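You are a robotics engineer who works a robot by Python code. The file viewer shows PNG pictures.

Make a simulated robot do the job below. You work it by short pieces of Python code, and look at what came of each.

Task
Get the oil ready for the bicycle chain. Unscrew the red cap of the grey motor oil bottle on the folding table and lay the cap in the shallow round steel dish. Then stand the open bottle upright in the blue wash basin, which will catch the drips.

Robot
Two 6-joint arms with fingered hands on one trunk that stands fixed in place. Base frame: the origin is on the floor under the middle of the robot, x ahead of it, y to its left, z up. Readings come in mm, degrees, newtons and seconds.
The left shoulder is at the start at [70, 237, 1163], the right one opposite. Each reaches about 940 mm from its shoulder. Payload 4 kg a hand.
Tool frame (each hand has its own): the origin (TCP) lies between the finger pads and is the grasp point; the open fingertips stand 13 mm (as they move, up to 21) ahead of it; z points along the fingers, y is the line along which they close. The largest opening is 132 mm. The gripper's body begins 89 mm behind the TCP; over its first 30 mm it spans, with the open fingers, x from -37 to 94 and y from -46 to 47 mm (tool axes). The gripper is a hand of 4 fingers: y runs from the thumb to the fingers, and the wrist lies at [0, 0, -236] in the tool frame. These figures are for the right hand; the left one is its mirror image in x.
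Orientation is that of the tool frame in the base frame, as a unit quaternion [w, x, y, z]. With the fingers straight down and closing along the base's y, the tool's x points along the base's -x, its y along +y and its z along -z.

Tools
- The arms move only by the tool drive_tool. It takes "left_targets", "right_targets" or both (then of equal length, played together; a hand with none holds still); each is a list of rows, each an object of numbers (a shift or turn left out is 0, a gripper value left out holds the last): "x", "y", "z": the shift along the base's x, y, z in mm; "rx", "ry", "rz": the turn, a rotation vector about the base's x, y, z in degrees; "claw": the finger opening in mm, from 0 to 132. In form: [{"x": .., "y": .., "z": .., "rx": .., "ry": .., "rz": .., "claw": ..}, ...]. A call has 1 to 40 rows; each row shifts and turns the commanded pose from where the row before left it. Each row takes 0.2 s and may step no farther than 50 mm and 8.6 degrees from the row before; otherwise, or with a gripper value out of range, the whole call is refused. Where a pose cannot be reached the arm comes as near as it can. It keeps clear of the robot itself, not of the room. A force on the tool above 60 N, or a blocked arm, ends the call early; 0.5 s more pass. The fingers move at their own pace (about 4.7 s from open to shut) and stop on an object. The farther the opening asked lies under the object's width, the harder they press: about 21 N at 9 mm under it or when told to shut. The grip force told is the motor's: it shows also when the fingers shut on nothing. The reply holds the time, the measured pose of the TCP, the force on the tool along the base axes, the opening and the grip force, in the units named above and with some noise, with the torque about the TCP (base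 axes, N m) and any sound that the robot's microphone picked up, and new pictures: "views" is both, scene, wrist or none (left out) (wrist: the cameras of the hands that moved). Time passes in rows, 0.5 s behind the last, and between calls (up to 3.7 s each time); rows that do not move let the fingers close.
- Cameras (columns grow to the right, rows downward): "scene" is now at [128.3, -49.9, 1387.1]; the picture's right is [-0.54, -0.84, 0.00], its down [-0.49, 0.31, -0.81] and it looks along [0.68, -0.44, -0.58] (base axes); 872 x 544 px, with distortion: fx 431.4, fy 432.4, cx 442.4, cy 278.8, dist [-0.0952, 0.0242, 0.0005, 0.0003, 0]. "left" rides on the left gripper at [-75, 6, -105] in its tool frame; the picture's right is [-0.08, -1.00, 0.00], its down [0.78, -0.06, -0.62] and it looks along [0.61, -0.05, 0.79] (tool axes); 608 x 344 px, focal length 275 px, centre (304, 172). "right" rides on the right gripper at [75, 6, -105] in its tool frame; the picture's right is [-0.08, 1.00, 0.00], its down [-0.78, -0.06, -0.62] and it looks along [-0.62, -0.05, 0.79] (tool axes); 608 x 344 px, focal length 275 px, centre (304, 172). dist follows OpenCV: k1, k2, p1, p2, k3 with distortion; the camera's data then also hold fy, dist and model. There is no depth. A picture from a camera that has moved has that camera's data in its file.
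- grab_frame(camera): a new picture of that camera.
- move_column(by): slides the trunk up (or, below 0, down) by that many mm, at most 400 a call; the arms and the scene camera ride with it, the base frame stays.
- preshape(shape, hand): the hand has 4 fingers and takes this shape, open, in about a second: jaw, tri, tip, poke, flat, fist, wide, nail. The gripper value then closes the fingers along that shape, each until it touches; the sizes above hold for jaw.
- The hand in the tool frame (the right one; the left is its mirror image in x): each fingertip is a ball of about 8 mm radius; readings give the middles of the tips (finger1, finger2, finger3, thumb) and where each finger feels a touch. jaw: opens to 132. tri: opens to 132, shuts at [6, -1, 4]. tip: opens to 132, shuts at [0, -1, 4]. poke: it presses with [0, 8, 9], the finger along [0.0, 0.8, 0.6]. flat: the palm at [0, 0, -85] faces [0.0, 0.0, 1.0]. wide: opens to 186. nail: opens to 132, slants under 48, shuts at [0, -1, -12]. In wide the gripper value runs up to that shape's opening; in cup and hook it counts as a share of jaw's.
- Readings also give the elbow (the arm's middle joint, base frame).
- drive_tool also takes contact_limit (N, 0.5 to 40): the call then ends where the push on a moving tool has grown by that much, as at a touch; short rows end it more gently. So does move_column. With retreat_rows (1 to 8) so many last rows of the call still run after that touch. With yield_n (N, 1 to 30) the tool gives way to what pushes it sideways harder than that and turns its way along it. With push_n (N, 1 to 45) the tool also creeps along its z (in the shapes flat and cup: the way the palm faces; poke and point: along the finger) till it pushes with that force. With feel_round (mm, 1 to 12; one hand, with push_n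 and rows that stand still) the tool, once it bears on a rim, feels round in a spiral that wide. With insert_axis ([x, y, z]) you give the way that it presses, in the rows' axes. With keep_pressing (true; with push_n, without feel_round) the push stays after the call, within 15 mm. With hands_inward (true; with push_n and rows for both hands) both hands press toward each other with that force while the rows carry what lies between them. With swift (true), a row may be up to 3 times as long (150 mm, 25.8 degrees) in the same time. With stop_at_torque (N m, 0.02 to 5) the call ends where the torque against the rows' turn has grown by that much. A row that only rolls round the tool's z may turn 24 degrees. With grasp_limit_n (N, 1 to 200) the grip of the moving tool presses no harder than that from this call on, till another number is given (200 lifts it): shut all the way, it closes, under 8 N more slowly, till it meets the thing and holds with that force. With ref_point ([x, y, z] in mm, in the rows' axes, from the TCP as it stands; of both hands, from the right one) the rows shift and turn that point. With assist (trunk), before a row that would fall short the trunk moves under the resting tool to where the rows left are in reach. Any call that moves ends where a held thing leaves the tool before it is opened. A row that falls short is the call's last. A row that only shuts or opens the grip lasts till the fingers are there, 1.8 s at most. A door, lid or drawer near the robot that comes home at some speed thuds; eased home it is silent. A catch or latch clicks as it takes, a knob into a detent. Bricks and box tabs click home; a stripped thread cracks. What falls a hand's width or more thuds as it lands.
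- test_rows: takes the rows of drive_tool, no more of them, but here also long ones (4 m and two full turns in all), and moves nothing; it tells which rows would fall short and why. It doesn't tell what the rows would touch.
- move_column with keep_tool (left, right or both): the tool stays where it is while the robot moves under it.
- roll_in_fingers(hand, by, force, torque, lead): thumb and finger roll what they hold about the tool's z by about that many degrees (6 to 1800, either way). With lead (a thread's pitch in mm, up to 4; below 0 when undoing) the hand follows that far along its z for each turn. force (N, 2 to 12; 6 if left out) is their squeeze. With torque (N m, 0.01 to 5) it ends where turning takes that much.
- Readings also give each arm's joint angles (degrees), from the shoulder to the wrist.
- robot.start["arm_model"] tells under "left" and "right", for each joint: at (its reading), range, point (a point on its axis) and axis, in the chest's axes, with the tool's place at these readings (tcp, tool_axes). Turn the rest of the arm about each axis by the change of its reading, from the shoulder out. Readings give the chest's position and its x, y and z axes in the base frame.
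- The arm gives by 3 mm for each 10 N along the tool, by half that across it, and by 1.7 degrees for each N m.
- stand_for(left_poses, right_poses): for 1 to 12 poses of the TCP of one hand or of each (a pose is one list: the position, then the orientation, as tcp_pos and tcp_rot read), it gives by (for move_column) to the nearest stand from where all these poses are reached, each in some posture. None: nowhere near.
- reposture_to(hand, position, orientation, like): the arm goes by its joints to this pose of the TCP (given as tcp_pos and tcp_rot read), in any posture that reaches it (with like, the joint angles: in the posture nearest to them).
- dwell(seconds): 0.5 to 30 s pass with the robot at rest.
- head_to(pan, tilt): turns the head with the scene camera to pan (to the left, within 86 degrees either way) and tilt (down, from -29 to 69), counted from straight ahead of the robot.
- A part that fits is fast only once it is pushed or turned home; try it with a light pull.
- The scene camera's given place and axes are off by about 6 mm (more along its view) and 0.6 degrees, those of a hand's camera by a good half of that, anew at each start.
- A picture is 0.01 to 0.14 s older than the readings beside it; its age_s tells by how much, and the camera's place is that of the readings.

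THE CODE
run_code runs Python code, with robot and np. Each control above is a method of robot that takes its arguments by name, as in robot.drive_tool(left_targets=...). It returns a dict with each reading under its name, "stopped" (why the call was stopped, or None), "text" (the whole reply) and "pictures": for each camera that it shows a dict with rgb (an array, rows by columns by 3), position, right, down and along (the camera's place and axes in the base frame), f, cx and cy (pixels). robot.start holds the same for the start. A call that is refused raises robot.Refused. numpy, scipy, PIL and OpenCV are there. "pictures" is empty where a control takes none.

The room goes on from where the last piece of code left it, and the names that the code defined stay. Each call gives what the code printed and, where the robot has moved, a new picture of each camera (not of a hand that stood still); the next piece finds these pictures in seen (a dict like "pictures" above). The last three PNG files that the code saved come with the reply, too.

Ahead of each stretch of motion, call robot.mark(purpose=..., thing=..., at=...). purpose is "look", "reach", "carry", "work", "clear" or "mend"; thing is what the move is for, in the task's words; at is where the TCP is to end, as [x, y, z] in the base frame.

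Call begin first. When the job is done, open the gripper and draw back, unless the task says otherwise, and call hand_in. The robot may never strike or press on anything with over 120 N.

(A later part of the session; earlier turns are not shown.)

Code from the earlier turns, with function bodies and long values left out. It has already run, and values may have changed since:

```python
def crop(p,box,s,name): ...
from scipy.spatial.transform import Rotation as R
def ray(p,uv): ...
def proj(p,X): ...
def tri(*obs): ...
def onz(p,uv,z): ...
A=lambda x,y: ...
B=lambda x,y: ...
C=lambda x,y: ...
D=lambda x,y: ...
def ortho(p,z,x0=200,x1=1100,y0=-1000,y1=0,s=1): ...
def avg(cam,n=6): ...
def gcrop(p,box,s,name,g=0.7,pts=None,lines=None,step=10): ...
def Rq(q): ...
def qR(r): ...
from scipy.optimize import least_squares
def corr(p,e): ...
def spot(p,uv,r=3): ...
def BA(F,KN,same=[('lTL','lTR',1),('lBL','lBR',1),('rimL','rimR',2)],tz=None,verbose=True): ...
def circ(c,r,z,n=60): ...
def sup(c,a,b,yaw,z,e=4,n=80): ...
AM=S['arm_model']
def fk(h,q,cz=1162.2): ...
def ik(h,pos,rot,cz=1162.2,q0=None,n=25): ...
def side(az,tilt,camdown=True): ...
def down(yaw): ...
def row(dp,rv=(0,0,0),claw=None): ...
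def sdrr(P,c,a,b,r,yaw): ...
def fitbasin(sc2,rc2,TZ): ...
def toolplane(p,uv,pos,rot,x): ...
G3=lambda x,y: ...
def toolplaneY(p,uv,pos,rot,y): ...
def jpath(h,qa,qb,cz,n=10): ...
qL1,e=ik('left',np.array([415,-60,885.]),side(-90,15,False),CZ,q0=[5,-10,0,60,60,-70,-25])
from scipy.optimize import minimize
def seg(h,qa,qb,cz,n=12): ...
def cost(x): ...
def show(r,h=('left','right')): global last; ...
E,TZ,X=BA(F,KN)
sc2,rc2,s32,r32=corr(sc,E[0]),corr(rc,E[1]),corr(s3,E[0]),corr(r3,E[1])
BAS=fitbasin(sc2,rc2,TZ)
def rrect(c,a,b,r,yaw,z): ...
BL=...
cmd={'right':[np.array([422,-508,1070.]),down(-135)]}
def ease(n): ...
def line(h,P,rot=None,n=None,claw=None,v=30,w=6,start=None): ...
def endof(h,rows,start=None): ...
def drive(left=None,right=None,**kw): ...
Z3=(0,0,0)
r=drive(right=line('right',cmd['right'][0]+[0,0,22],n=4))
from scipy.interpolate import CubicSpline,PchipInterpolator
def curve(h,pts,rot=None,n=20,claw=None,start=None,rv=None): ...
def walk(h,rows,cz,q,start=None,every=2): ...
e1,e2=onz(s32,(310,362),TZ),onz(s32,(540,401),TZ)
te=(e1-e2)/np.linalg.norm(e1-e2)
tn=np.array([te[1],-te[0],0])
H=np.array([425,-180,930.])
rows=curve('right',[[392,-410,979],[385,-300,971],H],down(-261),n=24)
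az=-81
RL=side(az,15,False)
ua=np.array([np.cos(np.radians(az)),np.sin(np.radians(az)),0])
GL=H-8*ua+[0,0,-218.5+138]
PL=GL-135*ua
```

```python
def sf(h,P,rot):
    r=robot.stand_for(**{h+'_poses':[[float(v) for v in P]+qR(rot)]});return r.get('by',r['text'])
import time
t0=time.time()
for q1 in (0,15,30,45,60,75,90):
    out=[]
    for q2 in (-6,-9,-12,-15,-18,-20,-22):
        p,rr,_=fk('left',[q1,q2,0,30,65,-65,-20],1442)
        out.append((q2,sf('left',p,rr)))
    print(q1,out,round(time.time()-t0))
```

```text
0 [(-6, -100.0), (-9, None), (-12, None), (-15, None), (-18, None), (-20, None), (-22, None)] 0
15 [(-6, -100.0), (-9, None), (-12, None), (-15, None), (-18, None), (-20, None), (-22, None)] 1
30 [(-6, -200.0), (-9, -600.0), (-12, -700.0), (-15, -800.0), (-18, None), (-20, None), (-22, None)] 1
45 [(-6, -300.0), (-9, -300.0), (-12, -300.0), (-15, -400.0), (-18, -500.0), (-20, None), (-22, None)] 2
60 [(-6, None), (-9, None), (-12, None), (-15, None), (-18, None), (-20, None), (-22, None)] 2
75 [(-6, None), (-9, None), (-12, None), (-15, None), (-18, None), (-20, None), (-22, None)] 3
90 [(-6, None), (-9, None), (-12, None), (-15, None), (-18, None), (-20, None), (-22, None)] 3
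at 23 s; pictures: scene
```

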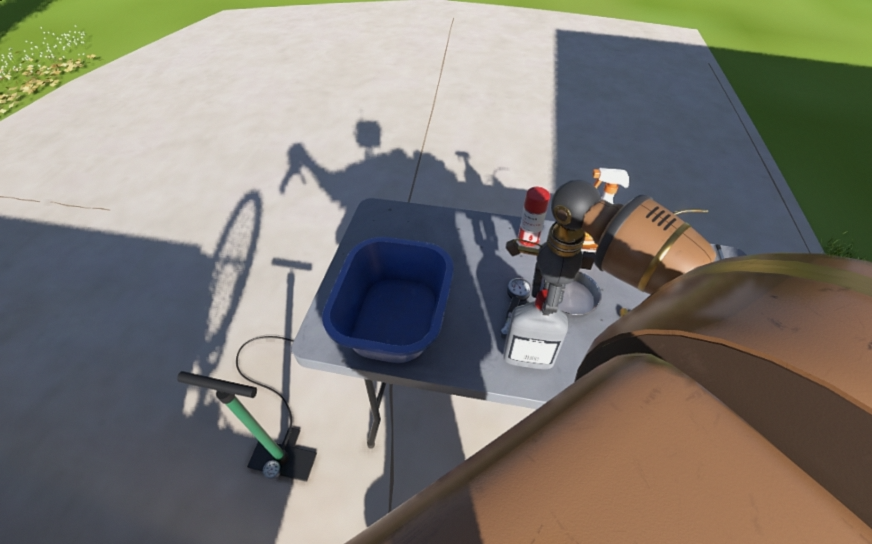

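```python
import re
def jrows(h,qs,cz,start=None):
    p0,r0=start or cmd[h];rows=[]
    for q in qs:
        p,r,_=fk(h,q,cz);rows.append(row(p-p0,(r*r0.inv()).as_rotvec(degrees=True)));p0,r0=p,r
    return rows
qn=np.array(last['right_joint angles'])
for q4 in (35,90):
  for q1 in (-5,5,15,25,35,45,55,65,75,90):
    qa=np.array([q1,0,0,q4,-30,-70,60.])
    qs=[qn+(qa-qn)*s for s in np.linspace(0,1,11)[1:]]+[qa+[0,-k,0,0,0,0,0] for k in range(1,23)]
    t=robot.test_rows(right_targets=jrows('right',qs,1442))['text'].split('\n')[0]
    m=re.search(r'\(row (\d+): ([^;]*);([^;]*)',t)
    print(q4,q1,(10-int(m.group(1)),m.group(2),m.group(3)) if m else t[:80])
```

```text
35 -5 (-9, "the arm would meet the robot's body", ' short by 8.0 mm and 1.0 degrees')
35 5 (-10, "the arm would meet the robot's body", ' short by 7.0 mm and 0.0 degrees')
35 15 (-10, "the arm would meet the robot's body", ' short by 11.0 mm and 1.0 degrees')
35 25 (-12, "the arm would meet the robot's body", ' short by 6.0 mm and 0.0 degrees')
35 35 (-15, "the arm would meet the robot's body", ' short by 7.0 mm and 0.0 degrees')
35 45 (-18, "the arm would meet the robot's body", ' short by 9.0 mm and 1.0 degrees')
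35 55 (-20, "the arm would meet the robot's body", ' short by 6.0 mm and 0.0 degrees')
35 65 (-22, "the arm would meet the robot's body", ' short by 4.0 mm and 0.0 degrees')
35 75 every row is in reach
35 90 every row is in reach
90 -5 (-11, "the arm would meet the robot's body", ' short by 10.0 mm and 1.0 degrees')
90 5 (-10, "the arm would meet the robot's body", ' short by 4.0 mm and 0.0 degrees')
90 15 (-10, "the arm would meet the robot's body", ' short by 7.0 mm and 1.0 degrees')
90 25 (-12, "the arm would meet the robot's body", ' short by 4.0 mm and 0.0 degrees')
90 35 (-15, "the arm would meet the robot's body", ' short by 4.0 mm and 0.0 degrees')
90 45 (-18, "the arm would meet the robot's body", ' short by 7.0 mm and 1.0 degrees')
90 55 (-21, "the arm would meet the robot's body", ' short by 12.0 mm and 1.0 degrees')
90 65 every row is in reach
90 75 every row is in reach
90 90 every row is in reach
at 23 s; pictures: scene
```

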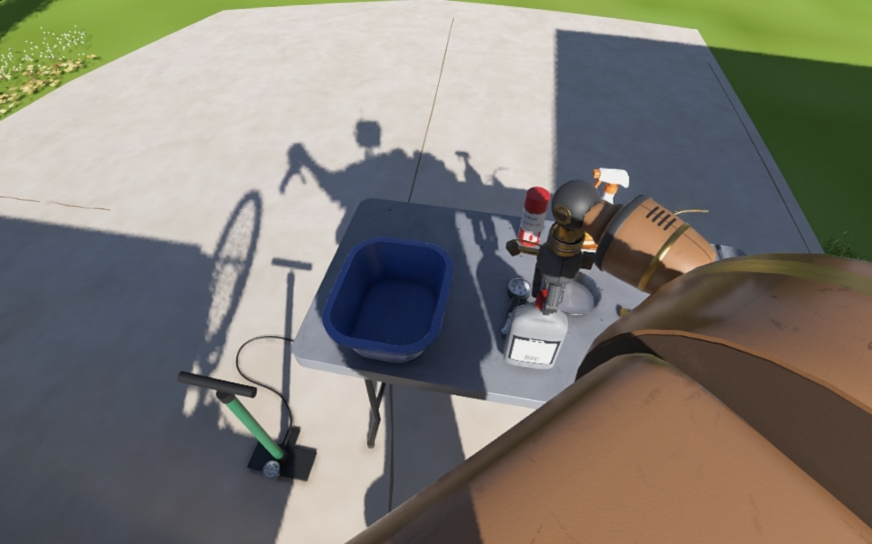

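```python
q2min=lambda q1:np.interp(q1,[-10,5,15,25,35,45,55,65,72],[-8.6,-9.3,-9.2,-11.4,-14.4,-17.2,-19.5,-21.6,-23])
def fkf(h,q,cz):
    m=AMn[h];Rm=np.eye(3);t=np.zeros(3)
    for i in (0,1,3,4,5,6):
        th=np.radians(q[i]-m['at'][i]);K=m['K'][i];Ri=np.eye(3)+np.sin(th)*K+(1-np.cos(th))*K@K;p=m['p'][i]
        t=t+Rm@(p-Ri@p);Rm=Rm@Ri
    return Rm@m['tcp']+t+[1.1,-.6,cz],Rm@m['ax']
AMn={}
for h in AM:
    Ks=[]
    for a in AM[h]['axis']:
        a=np.array(a)/max(1e-9,np.linalg.norm(a));Ks.append(np.array([[0,-a[2],a[1]],[a[2],0,-a[0]],[-a[1],a[0],0]]))
    AMn[h]=dict(K=Ks,p=np.array(AM[h]['point']),at=AM[h]['at'],tcp=np.array(AM[h]['tcp']),ax=np.array(AM[h]['tool_axes']).T)
e3=onz(s32,(315,297),TZ);print('table left end',te@e3)
def envd(P):
    P=np.atleast_2d(P)
    a=np.c_[tn@e1-P@tn,P@te-te@e3,P[:,2]-TZ];dt=np.linalg.norm(np.clip(a,0,None),axis=1)+np.minimum(a.max(1),0)
    b=np.c_[sdrr(P,BAS[:2],*BAS[4:7],BAS[2]),P[:,2]-BAS[3]];db=np.linalg.norm(np.clip(b,0,None),axis=1)+np.minimum(b.max(1),0)
    return np.minimum(dt,db)
BP=np.vstack([sup([0,0],57,29,0,z,n=17)[:-1] for z in (218,170,120,70)])
LP=np.array([[x,y,z] for x in(-33,33) for y,z in((60,12),(72,-20),(70,-50),(46,-100))]+[[58,0,-125]])
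def solveH(t,h,d,clr=25,x0=None,m2=.7,q6m=111):
    def un(x): return np.insert(x[:6],2,0),np.insert(x[6:12],2,0),1400+10*x[12]
    tr=np.radians(t);Z=np.array([np.cos(tr),0,np.sin(tr)]);Xx=np.array([-np.sin(tr),0,np.cos(tr)]);Rrel=np.c_[Xx,np.cross(Z,Xx),Z]
    def eq(x):
        a,b,cz=un(x);p,M=fkf('right',a,cz);p2,M2=fkf('left',b,cz)
        return np.r_[(p+M@[-d,0,218.5-h]-p2)/10,R.from_matrix(M@Rrel@M2.T).as_rotvec(degrees=True)]
    def iq(x):
        a,b,cz=un(x);p,M=fkf('right',a,cz);p2,M2=fkf('left',b,cz)
        return np.r_[a[1]-q2min(a[0])-m2,b[1]-q2min(b[0])-m2,(envd(p+BP@M.T)-clr)/10,(envd(p2+LP@M2.T)-clr)/10]
    def f(x):
        a,b,cz=un(x);p,M=fkf('right',a,cz);return 300*(1+M[2,2])+.001*(x[12]-4.2)**2
    x0=x0 if x0 is not None else [5,-8,95,-15,-95,170,20,-9,35,65,-65,-25,4.2]
    o=minimize(f,x0,constraints=[dict(type='eq',fun=eq),dict(type='ineq',fun=iq)],bounds=[(-20,90),(-22,20),(25,130),(-80,80),(-q6m,-30),(100,240),(-10,100),(-22,20),(22,130),(0,150),(-112,-20),(-100,60),(-30,5.2)],method='SLSQP',options=dict(maxiter=300,ftol=1e-8))
    a,b,cz=un(o.x);p,M=fkf('right',a,cz)
    print((t,h,d),o.success,'tilt',np.degrees(np.arccos(min(1,-M[2,2]))).round(1),M[:,2].round(2).tolist(),'az',np.degrees(np.arctan2(M[1,0],M[0,0])).round(),'P',p,'cz',round(cz),a,b)
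    return a,b,cz
for t,h,d in ((15,138,8),(15,138,15),(15,138,22),(10,145,15),(5,150,15),(20,132,15),(0,140,15),(0,140,25)):
    solveH(t,h,d)
solveH(15,138,12,x0=[20,-9,95,-15,-95,170,50,-17,25,65,-65,-25,5])
```

```text
table left end 498.6459911131154
(15, 138, 8) True tilt 5.0 [-0.03, 0.08, -1.0] az -96.0 P [ 530.3 -159.2  961.8] cz 1442 [  17.1   -9.     0.    92.3   -4.  -111.   186.9] [ 34.  -13.4   0.   22.   64.3 -72.6 -26.9]
(15, 138, 15) True tilt 4.5 [-0.02, 0.07, -1.0] az -96.0 P [ 523.8 -164.5  959.9] cz 1442 [  15.8   -8.7    0.    93.8   -4.3 -111.   187.1] [ 33.6 -13.3   0.   22.   64.6 -73.2 -27.8]
(15, 138, 22) True tilt 3.7 [-0.01, 0.06, -1.0] az -98.0 P [ 515.7 -170.5  961.3] cz 1442 [  14.    -8.5    0.    96.7   -4.9 -111.   188. ] [ 33.6 -13.3   0.   22.   64.4 -74.5 -29.2]
(10, 145, 15) True tilt 4.4 [-0.02, 0.07, -1.0] az -94.0 P [ 521.3 -165.7  959.5] cz 1442 [  15.3   -8.6    0.    94.5   -4.2 -111.   184.8] [ 32.2 -12.9   0.   22.   70.5 -73.7 -30.6]
(5, 150, 15) True tilt 4.6 [-0.0, 0.08, -1.0] az -92.0 P [ 518.5 -166.3  963.4] cz 1442 [  14.3   -8.5    0.    96.5   -3.9 -111.   183.2] [ 31.1 -12.5   0.   22.   75.7 -74.8 -33.9]
(20, 132, 15) True tilt 4.6 [-0.03, 0.08, -1.0] az -98.0 P [ 528.4 -161.7  960.9] cz 1442 [  16.7   -8.9    0.    92.7   -4.4 -111.   189.2] [ 35.2 -13.7   0.   22.   58.7 -72.9 -24.9]
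(0, 140, 15) True tilt 5.8 [0.0, 0.1, -0.99] az -87.0 P [ 521.6 -161.5  966.5] cz 1442 [  14.8   -8.5    0.    96.4   -2.6 -111.   177.8] [ 28.5 -11.8   0.   22.   83.1 -72.8 -38.7]
(0, 140, 25) True tilt 4.7 [0.0, 0.08, -1.0] az -87.0 P [ 513.6 -167.2  963.4] cz 1442 [  13.4   -8.5    0.    97.8   -3.9 -111.   177.2] [ 27.6 -11.5   0.   22.   84.2 -73.8 -39.9]
(15, 138, 12) True tilt 0.0 [-0.0, -0.0, -1.0] az -79.0 P [ 708.1  -65.2 1099.4] cz 1442 [  57.2  -16.2    0.    46.1   -8.9 -104.1  180.7] [ 46.6  -5.5   0.   24.3  76.3 -70.4 -15.1]
at 23 s; pictures: none, as the robot has not moved
```

```python
qrh=[57,-12,0,46,-9,-104,165];qlh=[45,-10,0,30,70,-65,-15]
for Hx,Hy in ((700,-130),(715,-130),(715,-160),(725,-160),(725,-190),(725,-210)):
    H=np.array([Hx,Hy,1103.]);print('H',H)
    for dz in (0,30):
        q,e=ik('right',H+[0,0,dz],down(-250),1442,q0=qrh);print('  R',q,round(e,1))
    for az in (-60,-65,-70,-75):
        ua=np.array([np.cos(np.radians(az)),np.sin(np.radians(az)),0])
        q,e=ik('left',H-8*ua+[0,0,-80.5],side(az,15,False),1442,q0=qlh);print('  L',az,q,round(e,1),'margin',round(q[1]-q2min(q[0]),1))
```

```text
H [ 700. -130. 1103.]
  R [  52.8  -10.8    0.    56.4   -6.9 -109.5  166.3] 0.0
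  R [  54.6  -10.9    0.    58.    -6.8 -113.   166.3] 0.0
  L -60 [ 26.1 -16.4   0.   57.1  60.5 -51.    4.9] 0.0 margin -4.7
  L -65 [ 29.9 -14.8   0.   51.7  63.9 -55.2   1.5] 0.0 margin -1.9
  L -70 [ 34.4 -13.4   0.   44.9  67.1 -59.1  -2.6] 0.0 margin 0.8
  L -75 [ 40.  -12.1   0.   35.5  70.4 -62.6  -7.8] 0.0 margin 3.7
H [ 715. -130. 1103.]
  R [  56.2  -10.3    0.    49.9   -5.9 -106.4  166.9] 0.0
  R [  57.9  -10.4    0.    51.7   -5.9 -110.   166.8] 0.0
  L -60 [ 29.5 -15.8   0.   51.9  62.8 -49.8   3. ] 0.0 margin -3.0
  L -65 [ 33.7 -14.2   0.   45.7  66.4 -53.9  -1. ] 0.0 margin -0.2
  L -70 [ 38.8 -12.8   0.   37.3  70.  -57.7  -5.9] 0.0 margin 2.7
  L -75 [ 46.8 -11.6   0.   23.3  74.7 -60.7 -13.8] 0.0 margin 6.0
H [ 715. -160. 1103.]
  R [  55.4   -7.5    0.    51.8   -4.4 -107.5  164.8] 0.0
  R [  57.2   -7.6    0.    53.6   -4.4 -111.   164.8] 0.0
  L -60 [ 31.2 -18.3   0.   48.1  62.1 -47.    1.5] 0.0 margin -5.0
  L -65 [ 35.5 -16.6   0.   41.5  66.1 -51.   -2.7] 0.0 margin -2.1
  L -70 [ 41.4 -15.2   0.   32.   70.5 -54.5  -8.3] 0.0 margin 1.0
  L -75 [ 53.2 -13.9   0.   10.2  79.1 -56.4 -20.8] 1.4 margin 5.2
H [ 725. -160. 1103.]
  R [  57.9   -7.2    0.    47.1   -4.  -105.2  165.1] 0.0
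  R [  59.5   -7.3    0.    49.1   -3.9 -108.8  165.1] 0.0
  L -60 [ 33.8 -17.8   0.   43.8  64.4 -46.   -0.4] 0.0 margin -3.7
  L -65 [ 38.7 -16.2   0.   36.2  68.8 -49.9  -5.3] 0.0 margin -0.7
  L -70 [ 46.3 -14.7   0.   23.1  74.7 -53.1 -13.1] 0.0 margin 2.8
  L -75 [ 53.7 -13.9   0.   10.2  78.7 -55.2 -20.2] 7.4 margin 5.3
H [ 725. -190. 1103.]
  R [  57.3   -4.5    0.    48.5   -2.5 -105.9  163.1] 0.0
  R [  59.    -4.5    0.    50.4   -2.5 -109.5  163. ] 0.0
  L -60 [ 36.4 -20.    0.   38.2  65.5 -42.6  -3.1] 0.0 margin -5.2
  L -65 [ 42.2 -18.4   0.   29.   71.  -46.3  -9.1] 0.0 margin -1.9
  L -70 [ 52.7 -17.    0.   10.2  80.5 -48.6 -20.7] 2.7 margin 2.0
  L -75 [ 53.6 -16.5   0.   10.2  77.8 -51.7 -19.6] 13.1 margin 2.7
H [ 725. -210. 1103.]
  R [  57.1   -2.6    0.    49.    -1.5 -106.2  161.8] 0.0
  R [  58.7   -2.6    0.    51.    -1.4 -109.7  161.7] 0.0
  L -60 [ 38.9 -21.4   0.   33.2  67.5 -40.   -5.9] 0.0 margin -5.9
  L -65 [ 46.3 -19.7   0.   20.8  75.2 -43.4 -14.2] 0.0 margin -2.2
  L -70 [ 52.7 -18.7   0.   10.2  79.8 -46.1 -20.3] 7.3 margin 0.3
  L -75 [ 53.5 -18.2   0.   10.2  77.1 -49.2 -19.2] 17.5 margin 0.9
at 23 s; pictures: none, as the robot has not moved
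```

```python
H=np.array([710,-135,1102.]);az=-72
rows=curve('right',[[480,-520,1060],[575,-505,1106],[665,-410,1108],[712,-270,1108],H],down(az-180),n=30)
qh=walk('right',rows,1442,last['right_joint angles'])
print([round(envd((lambda s:s[0]+s[1].apply(BP))(endof('right',rows[:i]))).min()) for i in range(1,31)])
print(robot.test_rows(right_targets=rows)['text'])
print(robot.test_rows(right_targets=rows+[row([0,0,.4],[0,0,37.5])]*9+[row([0,0,30])])['text'])
```

```text
1 [ 435.8 -515.  1005.4] [ -2.5  56.4   0.   99.4  56.4 -92.7  57.5] 0.0
3 [ 453.6 -518.5 1032.5] [  2.8  55.6   0.   98.2  56.3 -97.4  62.5] 0.0
5 [ 478.2 -520.  1058.5] [  10.3   52.3    0.    95.4   53.2 -103.6   67.2] 0.0
7 [ 513.6 -517.4 1083.1] [  20.2   46.2    0.    90.3   46.3 -110.4   71.1] 0.0
9 [ 557.8 -509.5 1103. ] [  30.7   38.9    0.    82.5   36.5 -114.9   74.5] 0.0
11 [ 597.7 -493.2 1106.8] [  38.2   32.4    0.    74.8   27.6 -115.    80.1] 0.0
13 [ 635.7 -455.  1107.7] [  44.    25.2    0.    68.7   19.6 -114.2   88.9] 0.0
15 [ 665.1 -409.9 1108. ] [  48.    18.8    0.    64.1   13.5 -113.    99.6] 0.0
17 [ 687.5 -364.8 1108. ] [  51.    13.3    0.    60.1    8.9 -111.6  110.9] 0.0
19 [ 705.1 -317.  1108. ] [  53.5    8.     0.    56.3    5.  -110.   122.6] 0.0
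21 [ 712.  -271.1 1108. ] [  54.4    3.3    0.    55.1    2.1 -109.5  134.1] 0.0
23 [ 711.9 -229.4 1107.2] [  54.2   -0.8    0.    55.4   -0.5 -109.6  144.7] 0.0
25 [ 711.6 -191.9 1105.5] [  54.3   -4.5    0.    54.8   -2.8 -109.2  154.1] 0.0
27 [ 710.9 -160.  1103.6] [  54.5   -7.6    0.    53.7   -4.6 -108.4  162.1] 0.0
29 [ 710. -135. 1102.] [  54.8  -10.     0.    52.4   -6.  -107.6  168.3] 0.0
[33, 46, 59, 73, 86, 99, 103, 89, 74, 60, 47, 34, 29, 29, 29, 29, 29, 29, 29, 29, 29, 29, 29, 29, 28, 27, 26, 25, 24, 23]
every row is in reach
right fingertips at the last pose, as now bent (base frame): [[706.0, -161.0, 1096.0], [688.0, -143.0, 1096.0], [699.0, -115.0, 1097.0], [735.0, -127.0, 1099.0]]
every row is in reach
right fingertips at the last pose, as now bent (base frame): [[697.0, -158.0, 1129.0], [687.0, -134.0, 1130.0], [708.0, -112.0, 1130.0], [737.0, -138.0, 1132.0]]
at 23 s; pictures: scene
```

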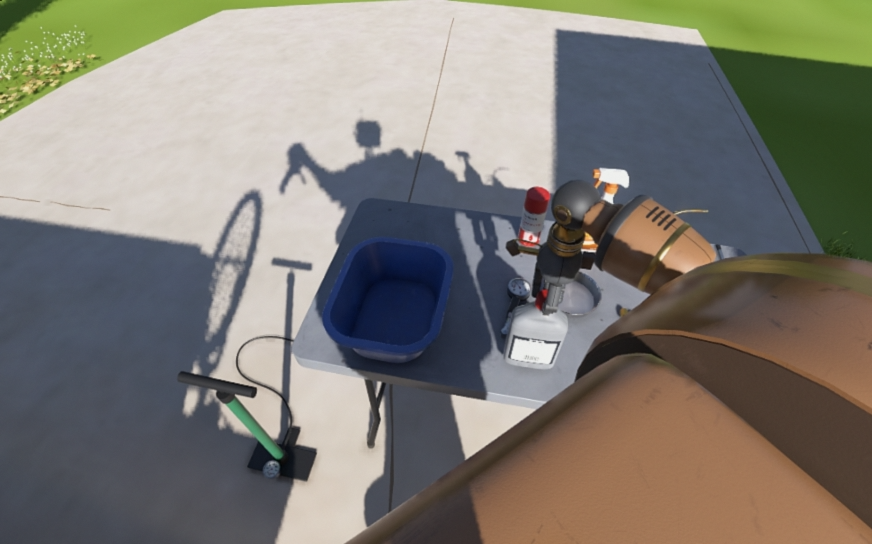

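```python
rows=curve('right',[[492,-530,1055],[595,-520,1105],[680,-415,1108],[714,-270,1108],H],down(az-180),n=30)
t=robot.test_rows(right_targets=rows)['text'];print(t)
assert t.startswith('every row')
robot.mark(purpose="carry",thing="motor oil bottle, to the left hand",at=H.tolist())
r=drive(right=rows);show(r,'right')
```

```text
every row is in reach
right fingertips at the last pose, as now bent (base frame): [[706.0, -160.0, 1096.0], [688.0, -142.0, 1096.0], [699.0, -115.0, 1097.0], [735.0, -127.0, 1099.0]]
t 30.1 stopped None cz [0.8, 1.4, 1443.0]
right {'tcp_pos': [710.4, -135.1, 1101.9], 'tcp_rot': [0.001, 0.809, -0.587, 0.001], 'wrist_force': [-0.6, -0.9, -7.6], 'wrist_torque': [0.03, 0.07, -0.02], 'width': 23.6, 'finger_force': 21.1, 'shape': 'jaw', 'fingertips': [[23.0, 11.6, 5.9], [0.4, 23.5, 4.8], [-23.7, 4.6, 4.8], [0.3, -27.1, 3.5]], 'touch': [[18.8, 7.9, 6.1], [0.4, 17.9, 4.8], [-17.2, 4.2, 4.8], [-0.5, -20.8, 3.1]], 'joint angles': [54.8, -9.9, 0.0, 52.7, -6.1, -107.7, 168.2], 'elbow': [376.3, -176.3, 1262.0], "joints allow a turn about the tool's z of": [0.0, -340.0]}
{}
at 30 s; pictures: scene, right
```

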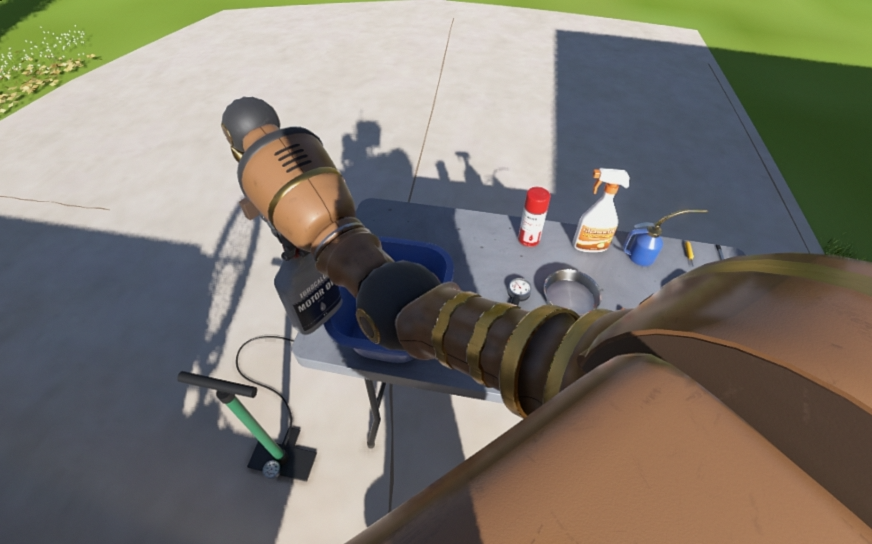

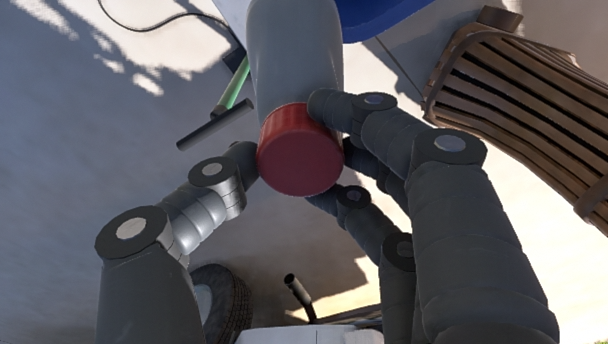

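```python
s5=avg('scene');s52=corr(s5,E[0]);r5=avg('right',3)
P=np.array(last['right_tcp_pos']);Rr5=Rq(last['right_tcp_rot']);axis=P+Rr5.apply([1,-1.3,0]);zb=P[2]-218.5
LB=[sup(axis,57,29,az,zb+z) for z in (3,138,160)]+[circ(axis,19,zb+225),circ(axis,19,zb+204)]
gcrop(s52,(250,220,370,350),8,'a.png',g=.6,lines=LB)
# dish rim fit from two views
Q=lambda x,y:(255+x/5,y/5)
W=lambda x,y:(485+x/8,255+y/8)
rimd=[(r32,Q(*p)) for p in ((688,490),(705,590),(790,662),(900,677),(1030,187),(1140,215),(1215,310),(880,220),(760,320))]+[(s32,W(*p)) for p in((473,265),(500,185),(700,115),(820,165),(905,245),(925,330),(890,425),(745,476))]+[(rc2,B(*p)) for p in((207,480),(240,410),(340,373),(440,398),(540,480),(577,580),(500,660))]
def f(x): return [np.linalg.norm(onz(p,uv,x[2])[:2]-x[:2])-x[3] for p,uv in rimd]
o=least_squares(f,[495,-722,780,72]);DISH=o.x;print(DISH,np.abs(o.fun).max())
gcrop(s52,(490,160,720,330),5,'b.png',g=1,lines=[circ(DISH,DISH[3],DISH[2])])
print('spray',onz(s52,(592,246),TZ),'oilcan',onz(s52,(640,257),TZ),'can',onz(s52,(529,240),TZ))
RL=side(az,15,False);ua=np.array([np.cos(np.radians(az)),np.sin(np.radians(az)),0])
GL=H-8*ua+[0,0,-80.5];PL=GL-150*ua
qL1,e=ik('left',PL,RL,1442,q0=qlh);print(qL1,e)
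jpath('left',last['left_joint angles'],qL1,1442)
```

```text
[ 493.4 -719.9  782.    74.3] 2.669295638258575
spray [ 600.  -925.5  741.6] oilcan [  488.4 -1012.8   741.6] can [ 723.9 -784.3  741.6]
[ 25.1  -0.4   0.   62.1  74.8 -71.7   2. ] 4.4962974346380296e-13
0.0 tcp [ 435.8  369.6 1322.9] z [-0.0, 0.0, -1.0] wr [ 435.9  369.6 1559.2] el [ 143.8  457.3 1716.4] dev 0.0
0.1 tcp [ 473.5  400.4 1329.4] z [0.14, -0.14, -0.98] wr [ 439.4  432.7 1561. ] el [ 121.9  519.9 1657.5] dev 49.0
0.2 tcp [ 504.8  434.1 1323.3] z [0.27, -0.26, -0.93] wr [ 439.9  494.4 1542.3] el [ 106.7  565.  1583.7] dev 94.0
0.3 tcp [ 531.5  463.8 1300.9] z [0.38, -0.35, -0.85] wr [ 441.   547.6 1502.5] el [ 100.6  589.9 1500.4] dev 136.0
0.4 tcp [ 556.   481.1 1261.7] z [0.46, -0.44, -0.77] wr [ 446.3  584.7 1443.6] el [ 104.7  593.1 1413.6] dev 175.0
0.5 tcp [ 580.6  477.6 1208.5] z [0.52, -0.51, -0.68] wr [ 458.5  599.  1370.4] el [ 118.7  574.5 1329.8] dev 206.0
0.6 tcp [ 606.2  446.3 1147.9] z [0.54, -0.59, -0.6] wr [ 478.8  585.2 1290.4] el [ 141.3  535.  1254.9] dev 224.0
0.7 tcp [ 631.7  382.7 1089. ] z [0.53, -0.67, -0.52] wr [ 506.3  540.4 1212.5] el [ 169.6  477.2 1194.2] dev 219.0
0.8 tcp [ 653.6  286.4 1042.2] z [0.49, -0.75, -0.44] wr [ 537.9  464.2 1146.4] el [ 200.1  404.7 1151.9] dev 183.0
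0.9 tcp [ 665.8  161.2 1017.3] z [0.41, -0.84, -0.35] wr [ 568.3  359.5 1100.8] el [ 228.6  321.8 1130.5] dev 110.0
1.0 tcp [ 661.2   15.3 1021.5] z [0.3, -0.92, -0.26] wr [ 590.7  232.4 1082.7] el [ 251.   233.6 1130.9] dev 0.0
at 30 s; pictures: a.png, b.png
```

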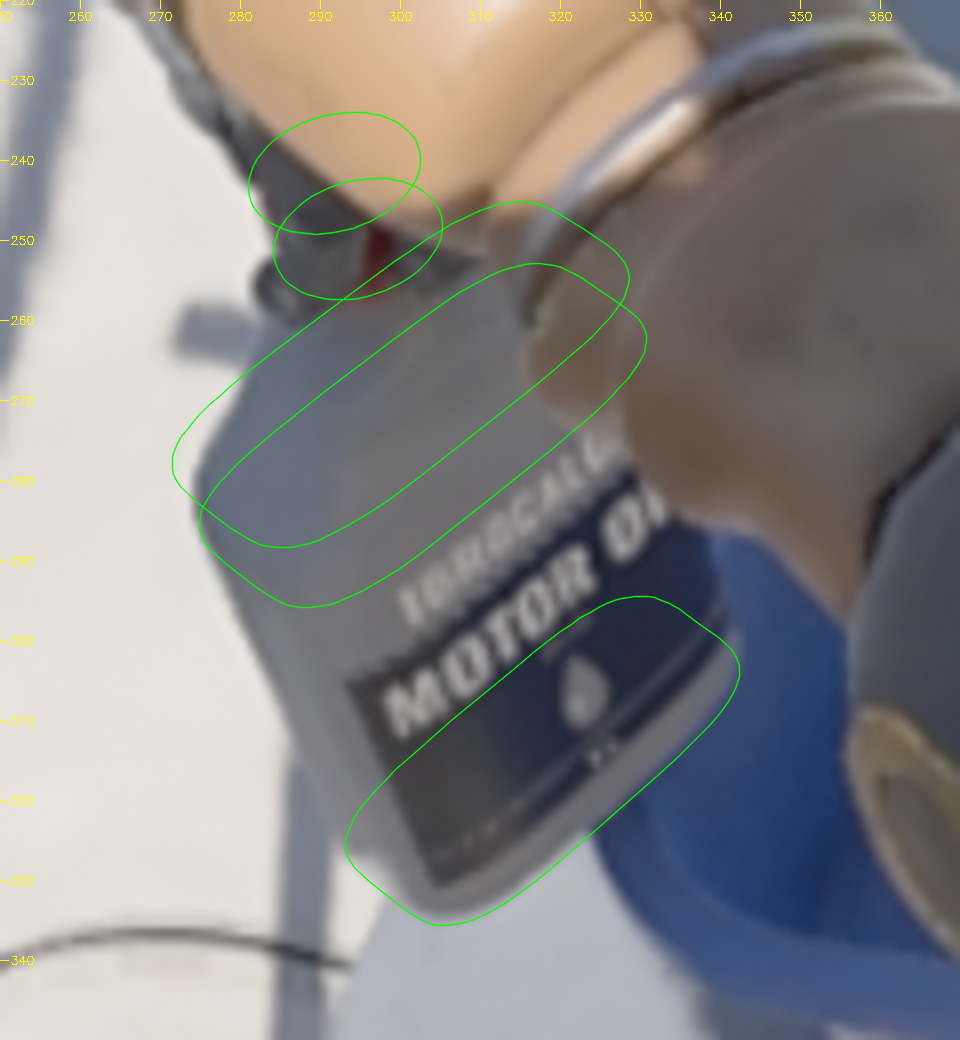

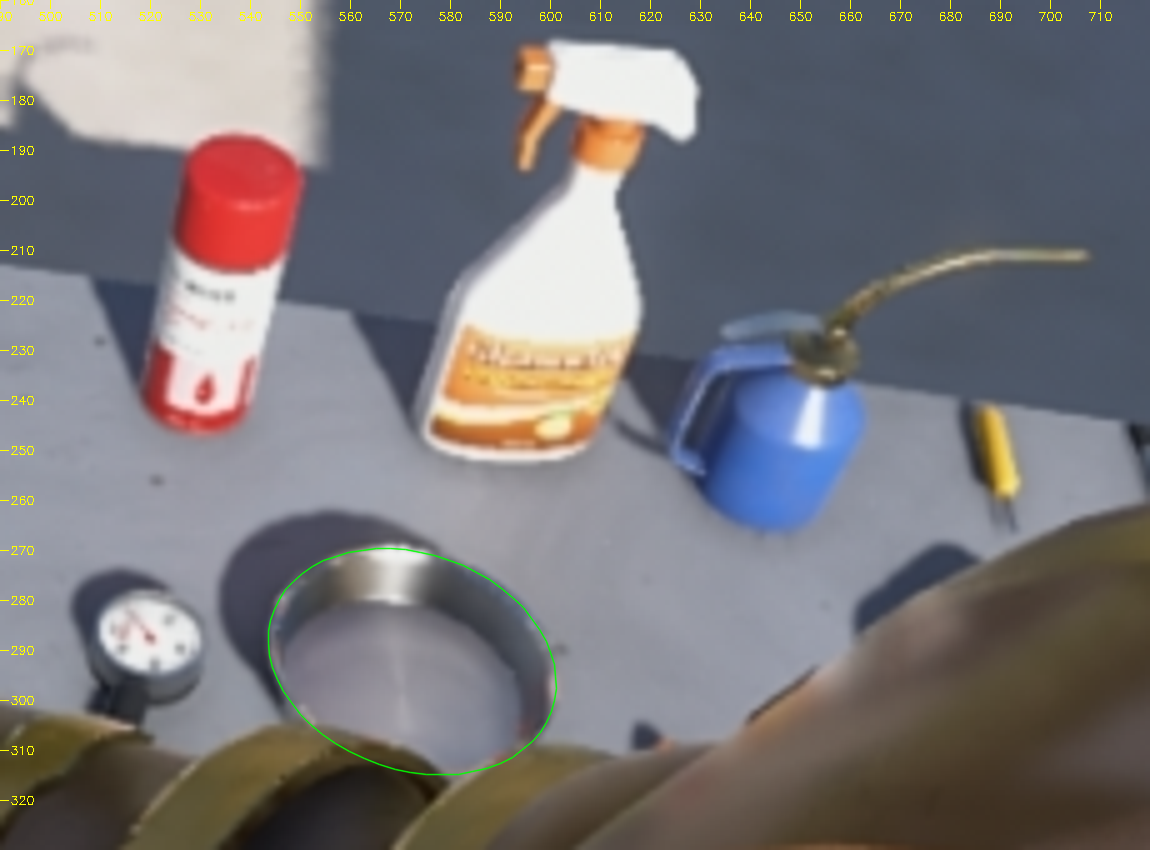

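```python
qa=np.array(last['left_joint angles']);best=None
for back in (250,300,350,400,450):
    Pv=GL-back*ua+[0,0,(back-150)*0.1];q,e=ik('left',Pv,RL,1442,q0=qL1);sg=seg('left',qa,q,1442);print(back,Pv,q,round(e,1),np.array(sg))
    if best is None and sg[1]<185 and sg[2]<35: best=(Pv,q)
assert best is not None
robot.mark(purpose="reach",thing="body of the motor oil bottle",at=GL.tolist())
r=robot.reposture_to(hand='left',position=best[0].tolist(),orientation=qR(RL),like=best[1].tolist());show(r,'left')
cmd['left']=[best[0].copy(),RL]
rows=line('left',GL-105*ua,claw=96,v=25)
t=robot.test_rows(left_targets=rows+[row(35*ua)]*3)['text'];print(t)
if t.startswith('every row'):
    r=drive(left=rows);show(r)
```

```text
250 [ 630.3  110.4 1031.5] [ 19.7  10.5   0.   70.5  84.3 -76.1   4.3] 0.0 [636.9 175.6   0. ]
300 [ 614.8  157.9 1036.5] [ 17.5  16.4   0.   72.4  90.1 -77.5   4.1] 0.0 [573.7 158.    0. ]
350 [ 599.4  205.5 1041.5] [ 15.7  22.5   0.   73.   96.3 -78.8   3. ] 0.0 [521.1 144.3   0. ]
400 [ 583.9  253.  1046.5] [ 14.2  28.4   0.   72.3 102.5 -80.3   1.1] 0.0 [479.5 134.7   0. ]
450 [ 568.5  300.6 1051.5] [ 13.   34.    0.   70.3 108.4 -82.2  -1.6] 0.0 [450.3 129.6   0. ]
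t 37.5 stopped None cz [2.6, 0.5, 1443.7]
left {'tcp_pos': [630.6, 110.9, 1031.5], 'tcp_rot': [0.493, 0.467, 0.641, -0.356], 'wrist_force': [0.4, -0.1, -0.3], 'wrist_torque': [-0.02, 0.02, -0.01], 'width': 132.0, 'finger_force': 0.2, 'shape': 'jaw', 'fingertips': [[-23.1, 73.2, 6.0], [0.0, 73.3, 5.0], [23.8, 73.8, 4.6], [0.4, -75.8, 3.8]], 'joint angles': [19.5, 10.4, 0.0, 70.8, 84.2, -76.0, 4.2], 'elbow': [214.9, 302.8, 1121.9]}
{}
every row is in reach
left fingertips at the last pose, as now bent (base frame): [[781.0, -115.0, 1042.0], [779.0, -109.0, 1020.0], [777.0, -104.0, 998.0], [636.0, -155.0, 1020.0]]
t 39.1 stopped None cz [2.5, 0.3, 1443.7]
left {'tcp_pos': [673.4, -26.8, 1022.1], 'tcp_rot': [0.492, 0.467, 0.641, -0.357], 'wrist_force': [-0.2, 1.1, -0.8], 'wrist_torque': [0.01, 0.0, 0.02], 'width': 95.3, 'finger_force': 0.1, 'shape': 'jaw', 'fingertips': [[-22.7, 55.4, 4.7], [-0.4, 54.5, 4.6], [23.9, 55.2, 5.7], [0.2, -55.8, 4.0]], 'joint angles': [27.8, -4.7, 0.0, 57.8, 71.5, -69.2, 0.8], 'elbow': [261.5, 210.1, 1143.0], "joints allow a turn about the tool's z of": [170.0, -170.0]}
right {'tcp_pos': [711.3, -135.8, 1100.6], 'tcp_rot': [0.001, 0.809, -0.587, 0.001], 'wrist_force': [0.0, 0.0, -8.0], 'wrist_torque': [0.02, 0.05, 0.01], 'width': 23.7, 'finger_force': 20.9, 'shape': 'jaw', 'fingertips': [[22.7, 10.3, 4.6], [0.4, 23.5, 4.8], [-23.7, 4.6, 4.8], [0.3, -27.1, 3.5]], 'touch': [[19.2, 7.8, 4.5], [0.1, 17.9, 4.7], [-16.4, 3.7, 5.9], [-0.7, -20.7, 3.3]], 'joint angles': [54.7, -9.9, 0.0, 52.7, -6.1, -107.6, 168.1], 'elbow': [374.2, -174.0, 1264.2]}
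{}
at 39 s; pictures: scene, left
```

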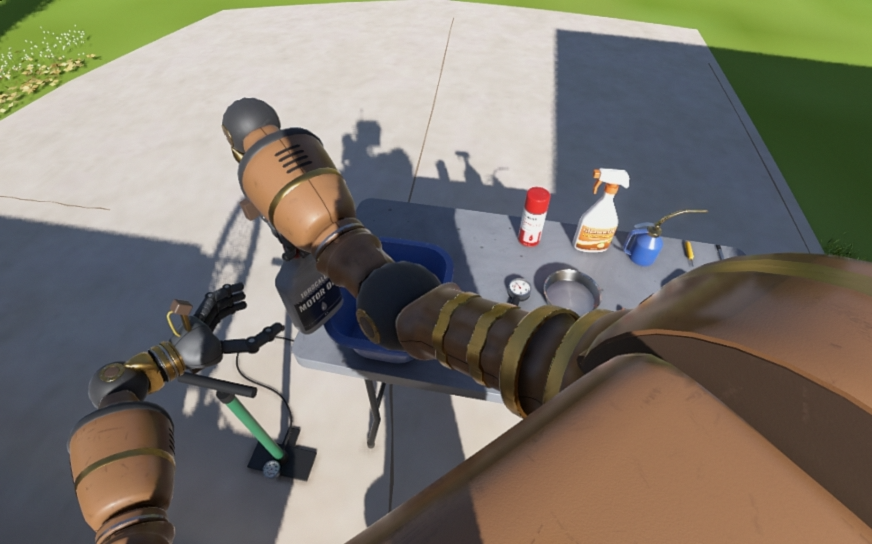

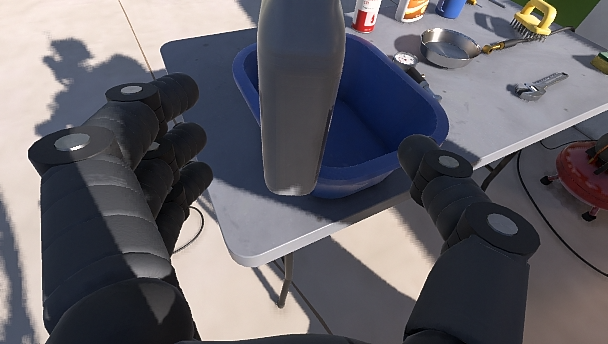

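```python
l6=avg('left')
axis=np.array([710.8,-135.5,0])+Rr5.apply([1,-1.3,0]);zb=1101.3-218.5
LB=[sup(axis,57,29,az,zb+z) for z in (3,138,160)]
gcrop(l6,(200,0,500,215),5,'a.png',g=.7,lines=LB+BL+[circ(DISH,DISH[3],DISH[2])])
gcrop(l6,(200,0,500,215),5,'b.png',g=.6)
# the pose in the basin, tested relative to the chest
for azp in (-90,-94):
  for P in ([680,-254,884],[680,-259,884]):
    for cz in (1060,1090,1120,1150):
        Rp=side(azp,15,False);q,e=ik('left',np.array(P,float),Rp,cz,q0=[65,-21,0,25,65,-67,-4])
        t=robot.test_rows(left_targets=line('left',np.array(P)+[0,100,1443-cz],Rp,n=8)+[row([0,-25,0])]*4,right_targets=[row([-20,-60,0])]*6+[row(Z3)]*6)['text']
        print(azp,P,cz,q,round(e,1),round(q[1]-q2min(q[0]),1),t.split('\n')[0][:130])
```

```text
-90 [680, -254, 884] 1060 [ 60.3 -23.    0.   35.7  62.  -76.2  12.5] 11.8 -2.4 left hand would fall short: row 9, 10, 11, 12 (row 9: the arm would meet the robot's body; short by 4.0 mm and 0.0 degrees; the la
-90 [680, -254, 884] 1090 [ 58.5 -23.    0.   34.1  61.9 -74.4   9.4] 8.3 -2.8 left hand would fall short: row 9, 10, 11, 12 (row 9: the arm would meet the robot's body; short by 3.0 mm and 0.0 degrees; the la
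-90 [680, -254, 884] 1120 [ 57.  -23.    0.   32.   61.9 -72.3   6.2] 4.0 -3.1 left hand would fall short: row 10, 11, 12 (row 10: the arm would meet the robot's body; short by 23.0 mm and 0.0 degrees; the las
-90 [680, -254, 884] 1150 [ 56.5 -22.8   0.   28.3  62.7 -69.9   2.3] 0.0 -3.0 left hand would fall short: row 10, 11, 12 (row 10: the arm would meet the robot's body; short by 16.0 mm and 0.0 degrees; the las
-90 [680, -259, 884] 1060 [ 62.2 -23.    0.   32.1  63.2 -75.3  10.9] 14.1 -2.0 left hand would fall short: row 9, 10, 11, 12 (row 9: the arm would meet the robot's body; short by 9.0 mm and 0.0 degrees; the la
-90 [680, -259, 884] 1090 [ 60.5 -23.    0.   30.3  63.3 -73.5   7.7] 10.5 -2.3 left hand would fall short: row 9, 10, 11, 12 (row 9: the arm would meet the robot's body; short by 8.0 mm and 0.0 degrees; the la
-90 [680, -259, 884] 1120 [ 59.1 -23.    0.   27.9  63.5 -71.3   4.3] 6.1 -2.6 left hand would fall short: row 9, 10, 11, 12 (row 9: the arm would meet the robot's body; short by 4.0 mm and 0.0 degrees; the la
-90 [680, -259, 884] 1150 [ 58.2 -23.    0.   24.9  63.9 -68.8   0.7] 1.0 -2.8 left hand would fall short: row 10, 11, 12 (row 10: the arm would meet the robot's body; short by 21.0 mm and 0.0 degrees; the las
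-94 [680, -254, 884] 1060 [ 63.1 -23.    0.   31.   63.1 -77.1   9.9] 3.3 -1.8 left hand would fall short: row 11, 12 (row 11: the arm would meet the robot's body; short by 26.0 mm and 0.0 degrees; the last po
-94 [680, -254, 884] 1090 [ 61.6 -23.    0.   29.1  63.1 -75.3   6.8] 0.0 -2.1 left hand would fall short: row 11, 12 (row 11: the arm would meet the robot's body; short by 22.0 mm and 0.0 degrees; the last po
-94 [680, -254, 884] 1120 [ 63.8 -22.3   0.   20.   65.9 -72.5   0.1] 0.0 -1.0 left hand would fall short: row 11, 12 (row 11: the arm would meet the robot's body; short by 11.0 mm and 0.0 degrees; the last po
-94 [680, -254, 884] 1150 [ 66.4 -21.9   0.   10.2  69.3 -69.   -7.1] 3.7 -0.0 left hand would fall short: row 12 (row 12: the arm is stretched; short by 10.0 mm and 0.0 degrees; the last pose is in reach with
-94 [680, -259, 884] 1060 [ 65.5 -23.    0.   26.5  64.6 -76.    7.9] 5.5 -1.3 left hand would fall short: row 10, 11, 12 (row 10: the arm would meet the robot's body; short by 6.0 mm and 0.0 degrees; the last
-94 [680, -259, 884] 1090 [ 63.9 -23.    0.   24.5  64.6 -74.2   4.7] 1.8 -1.6 left hand would fall short: row 11, 12 (row 11: the arm would meet the robot's body; short by 27.0 mm and 0.0 degrees; the last po
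-94 [680, -259, 884] 1120 [ 66.3 -22.6   0.   15.3  67.4 -71.   -2. ] 0.0 -0.7 left hand would fall short: row 11, 12 (row 11: the arm would meet the robot's body; short by 16.0 mm and 0.0 degrees; the last po
-94 [680, -259, 884] 1150 [ 66.4 -22.3   0.   10.2  69.1 -68.4  -7. ] 5.0 -0.5 left hand would fall short: row 12 (row 12: the arm is stretched; short by 17.0 mm and 0.0 degrees; the last pose is in reach with
at 39 s; pictures: scene, a.png, b.png
```

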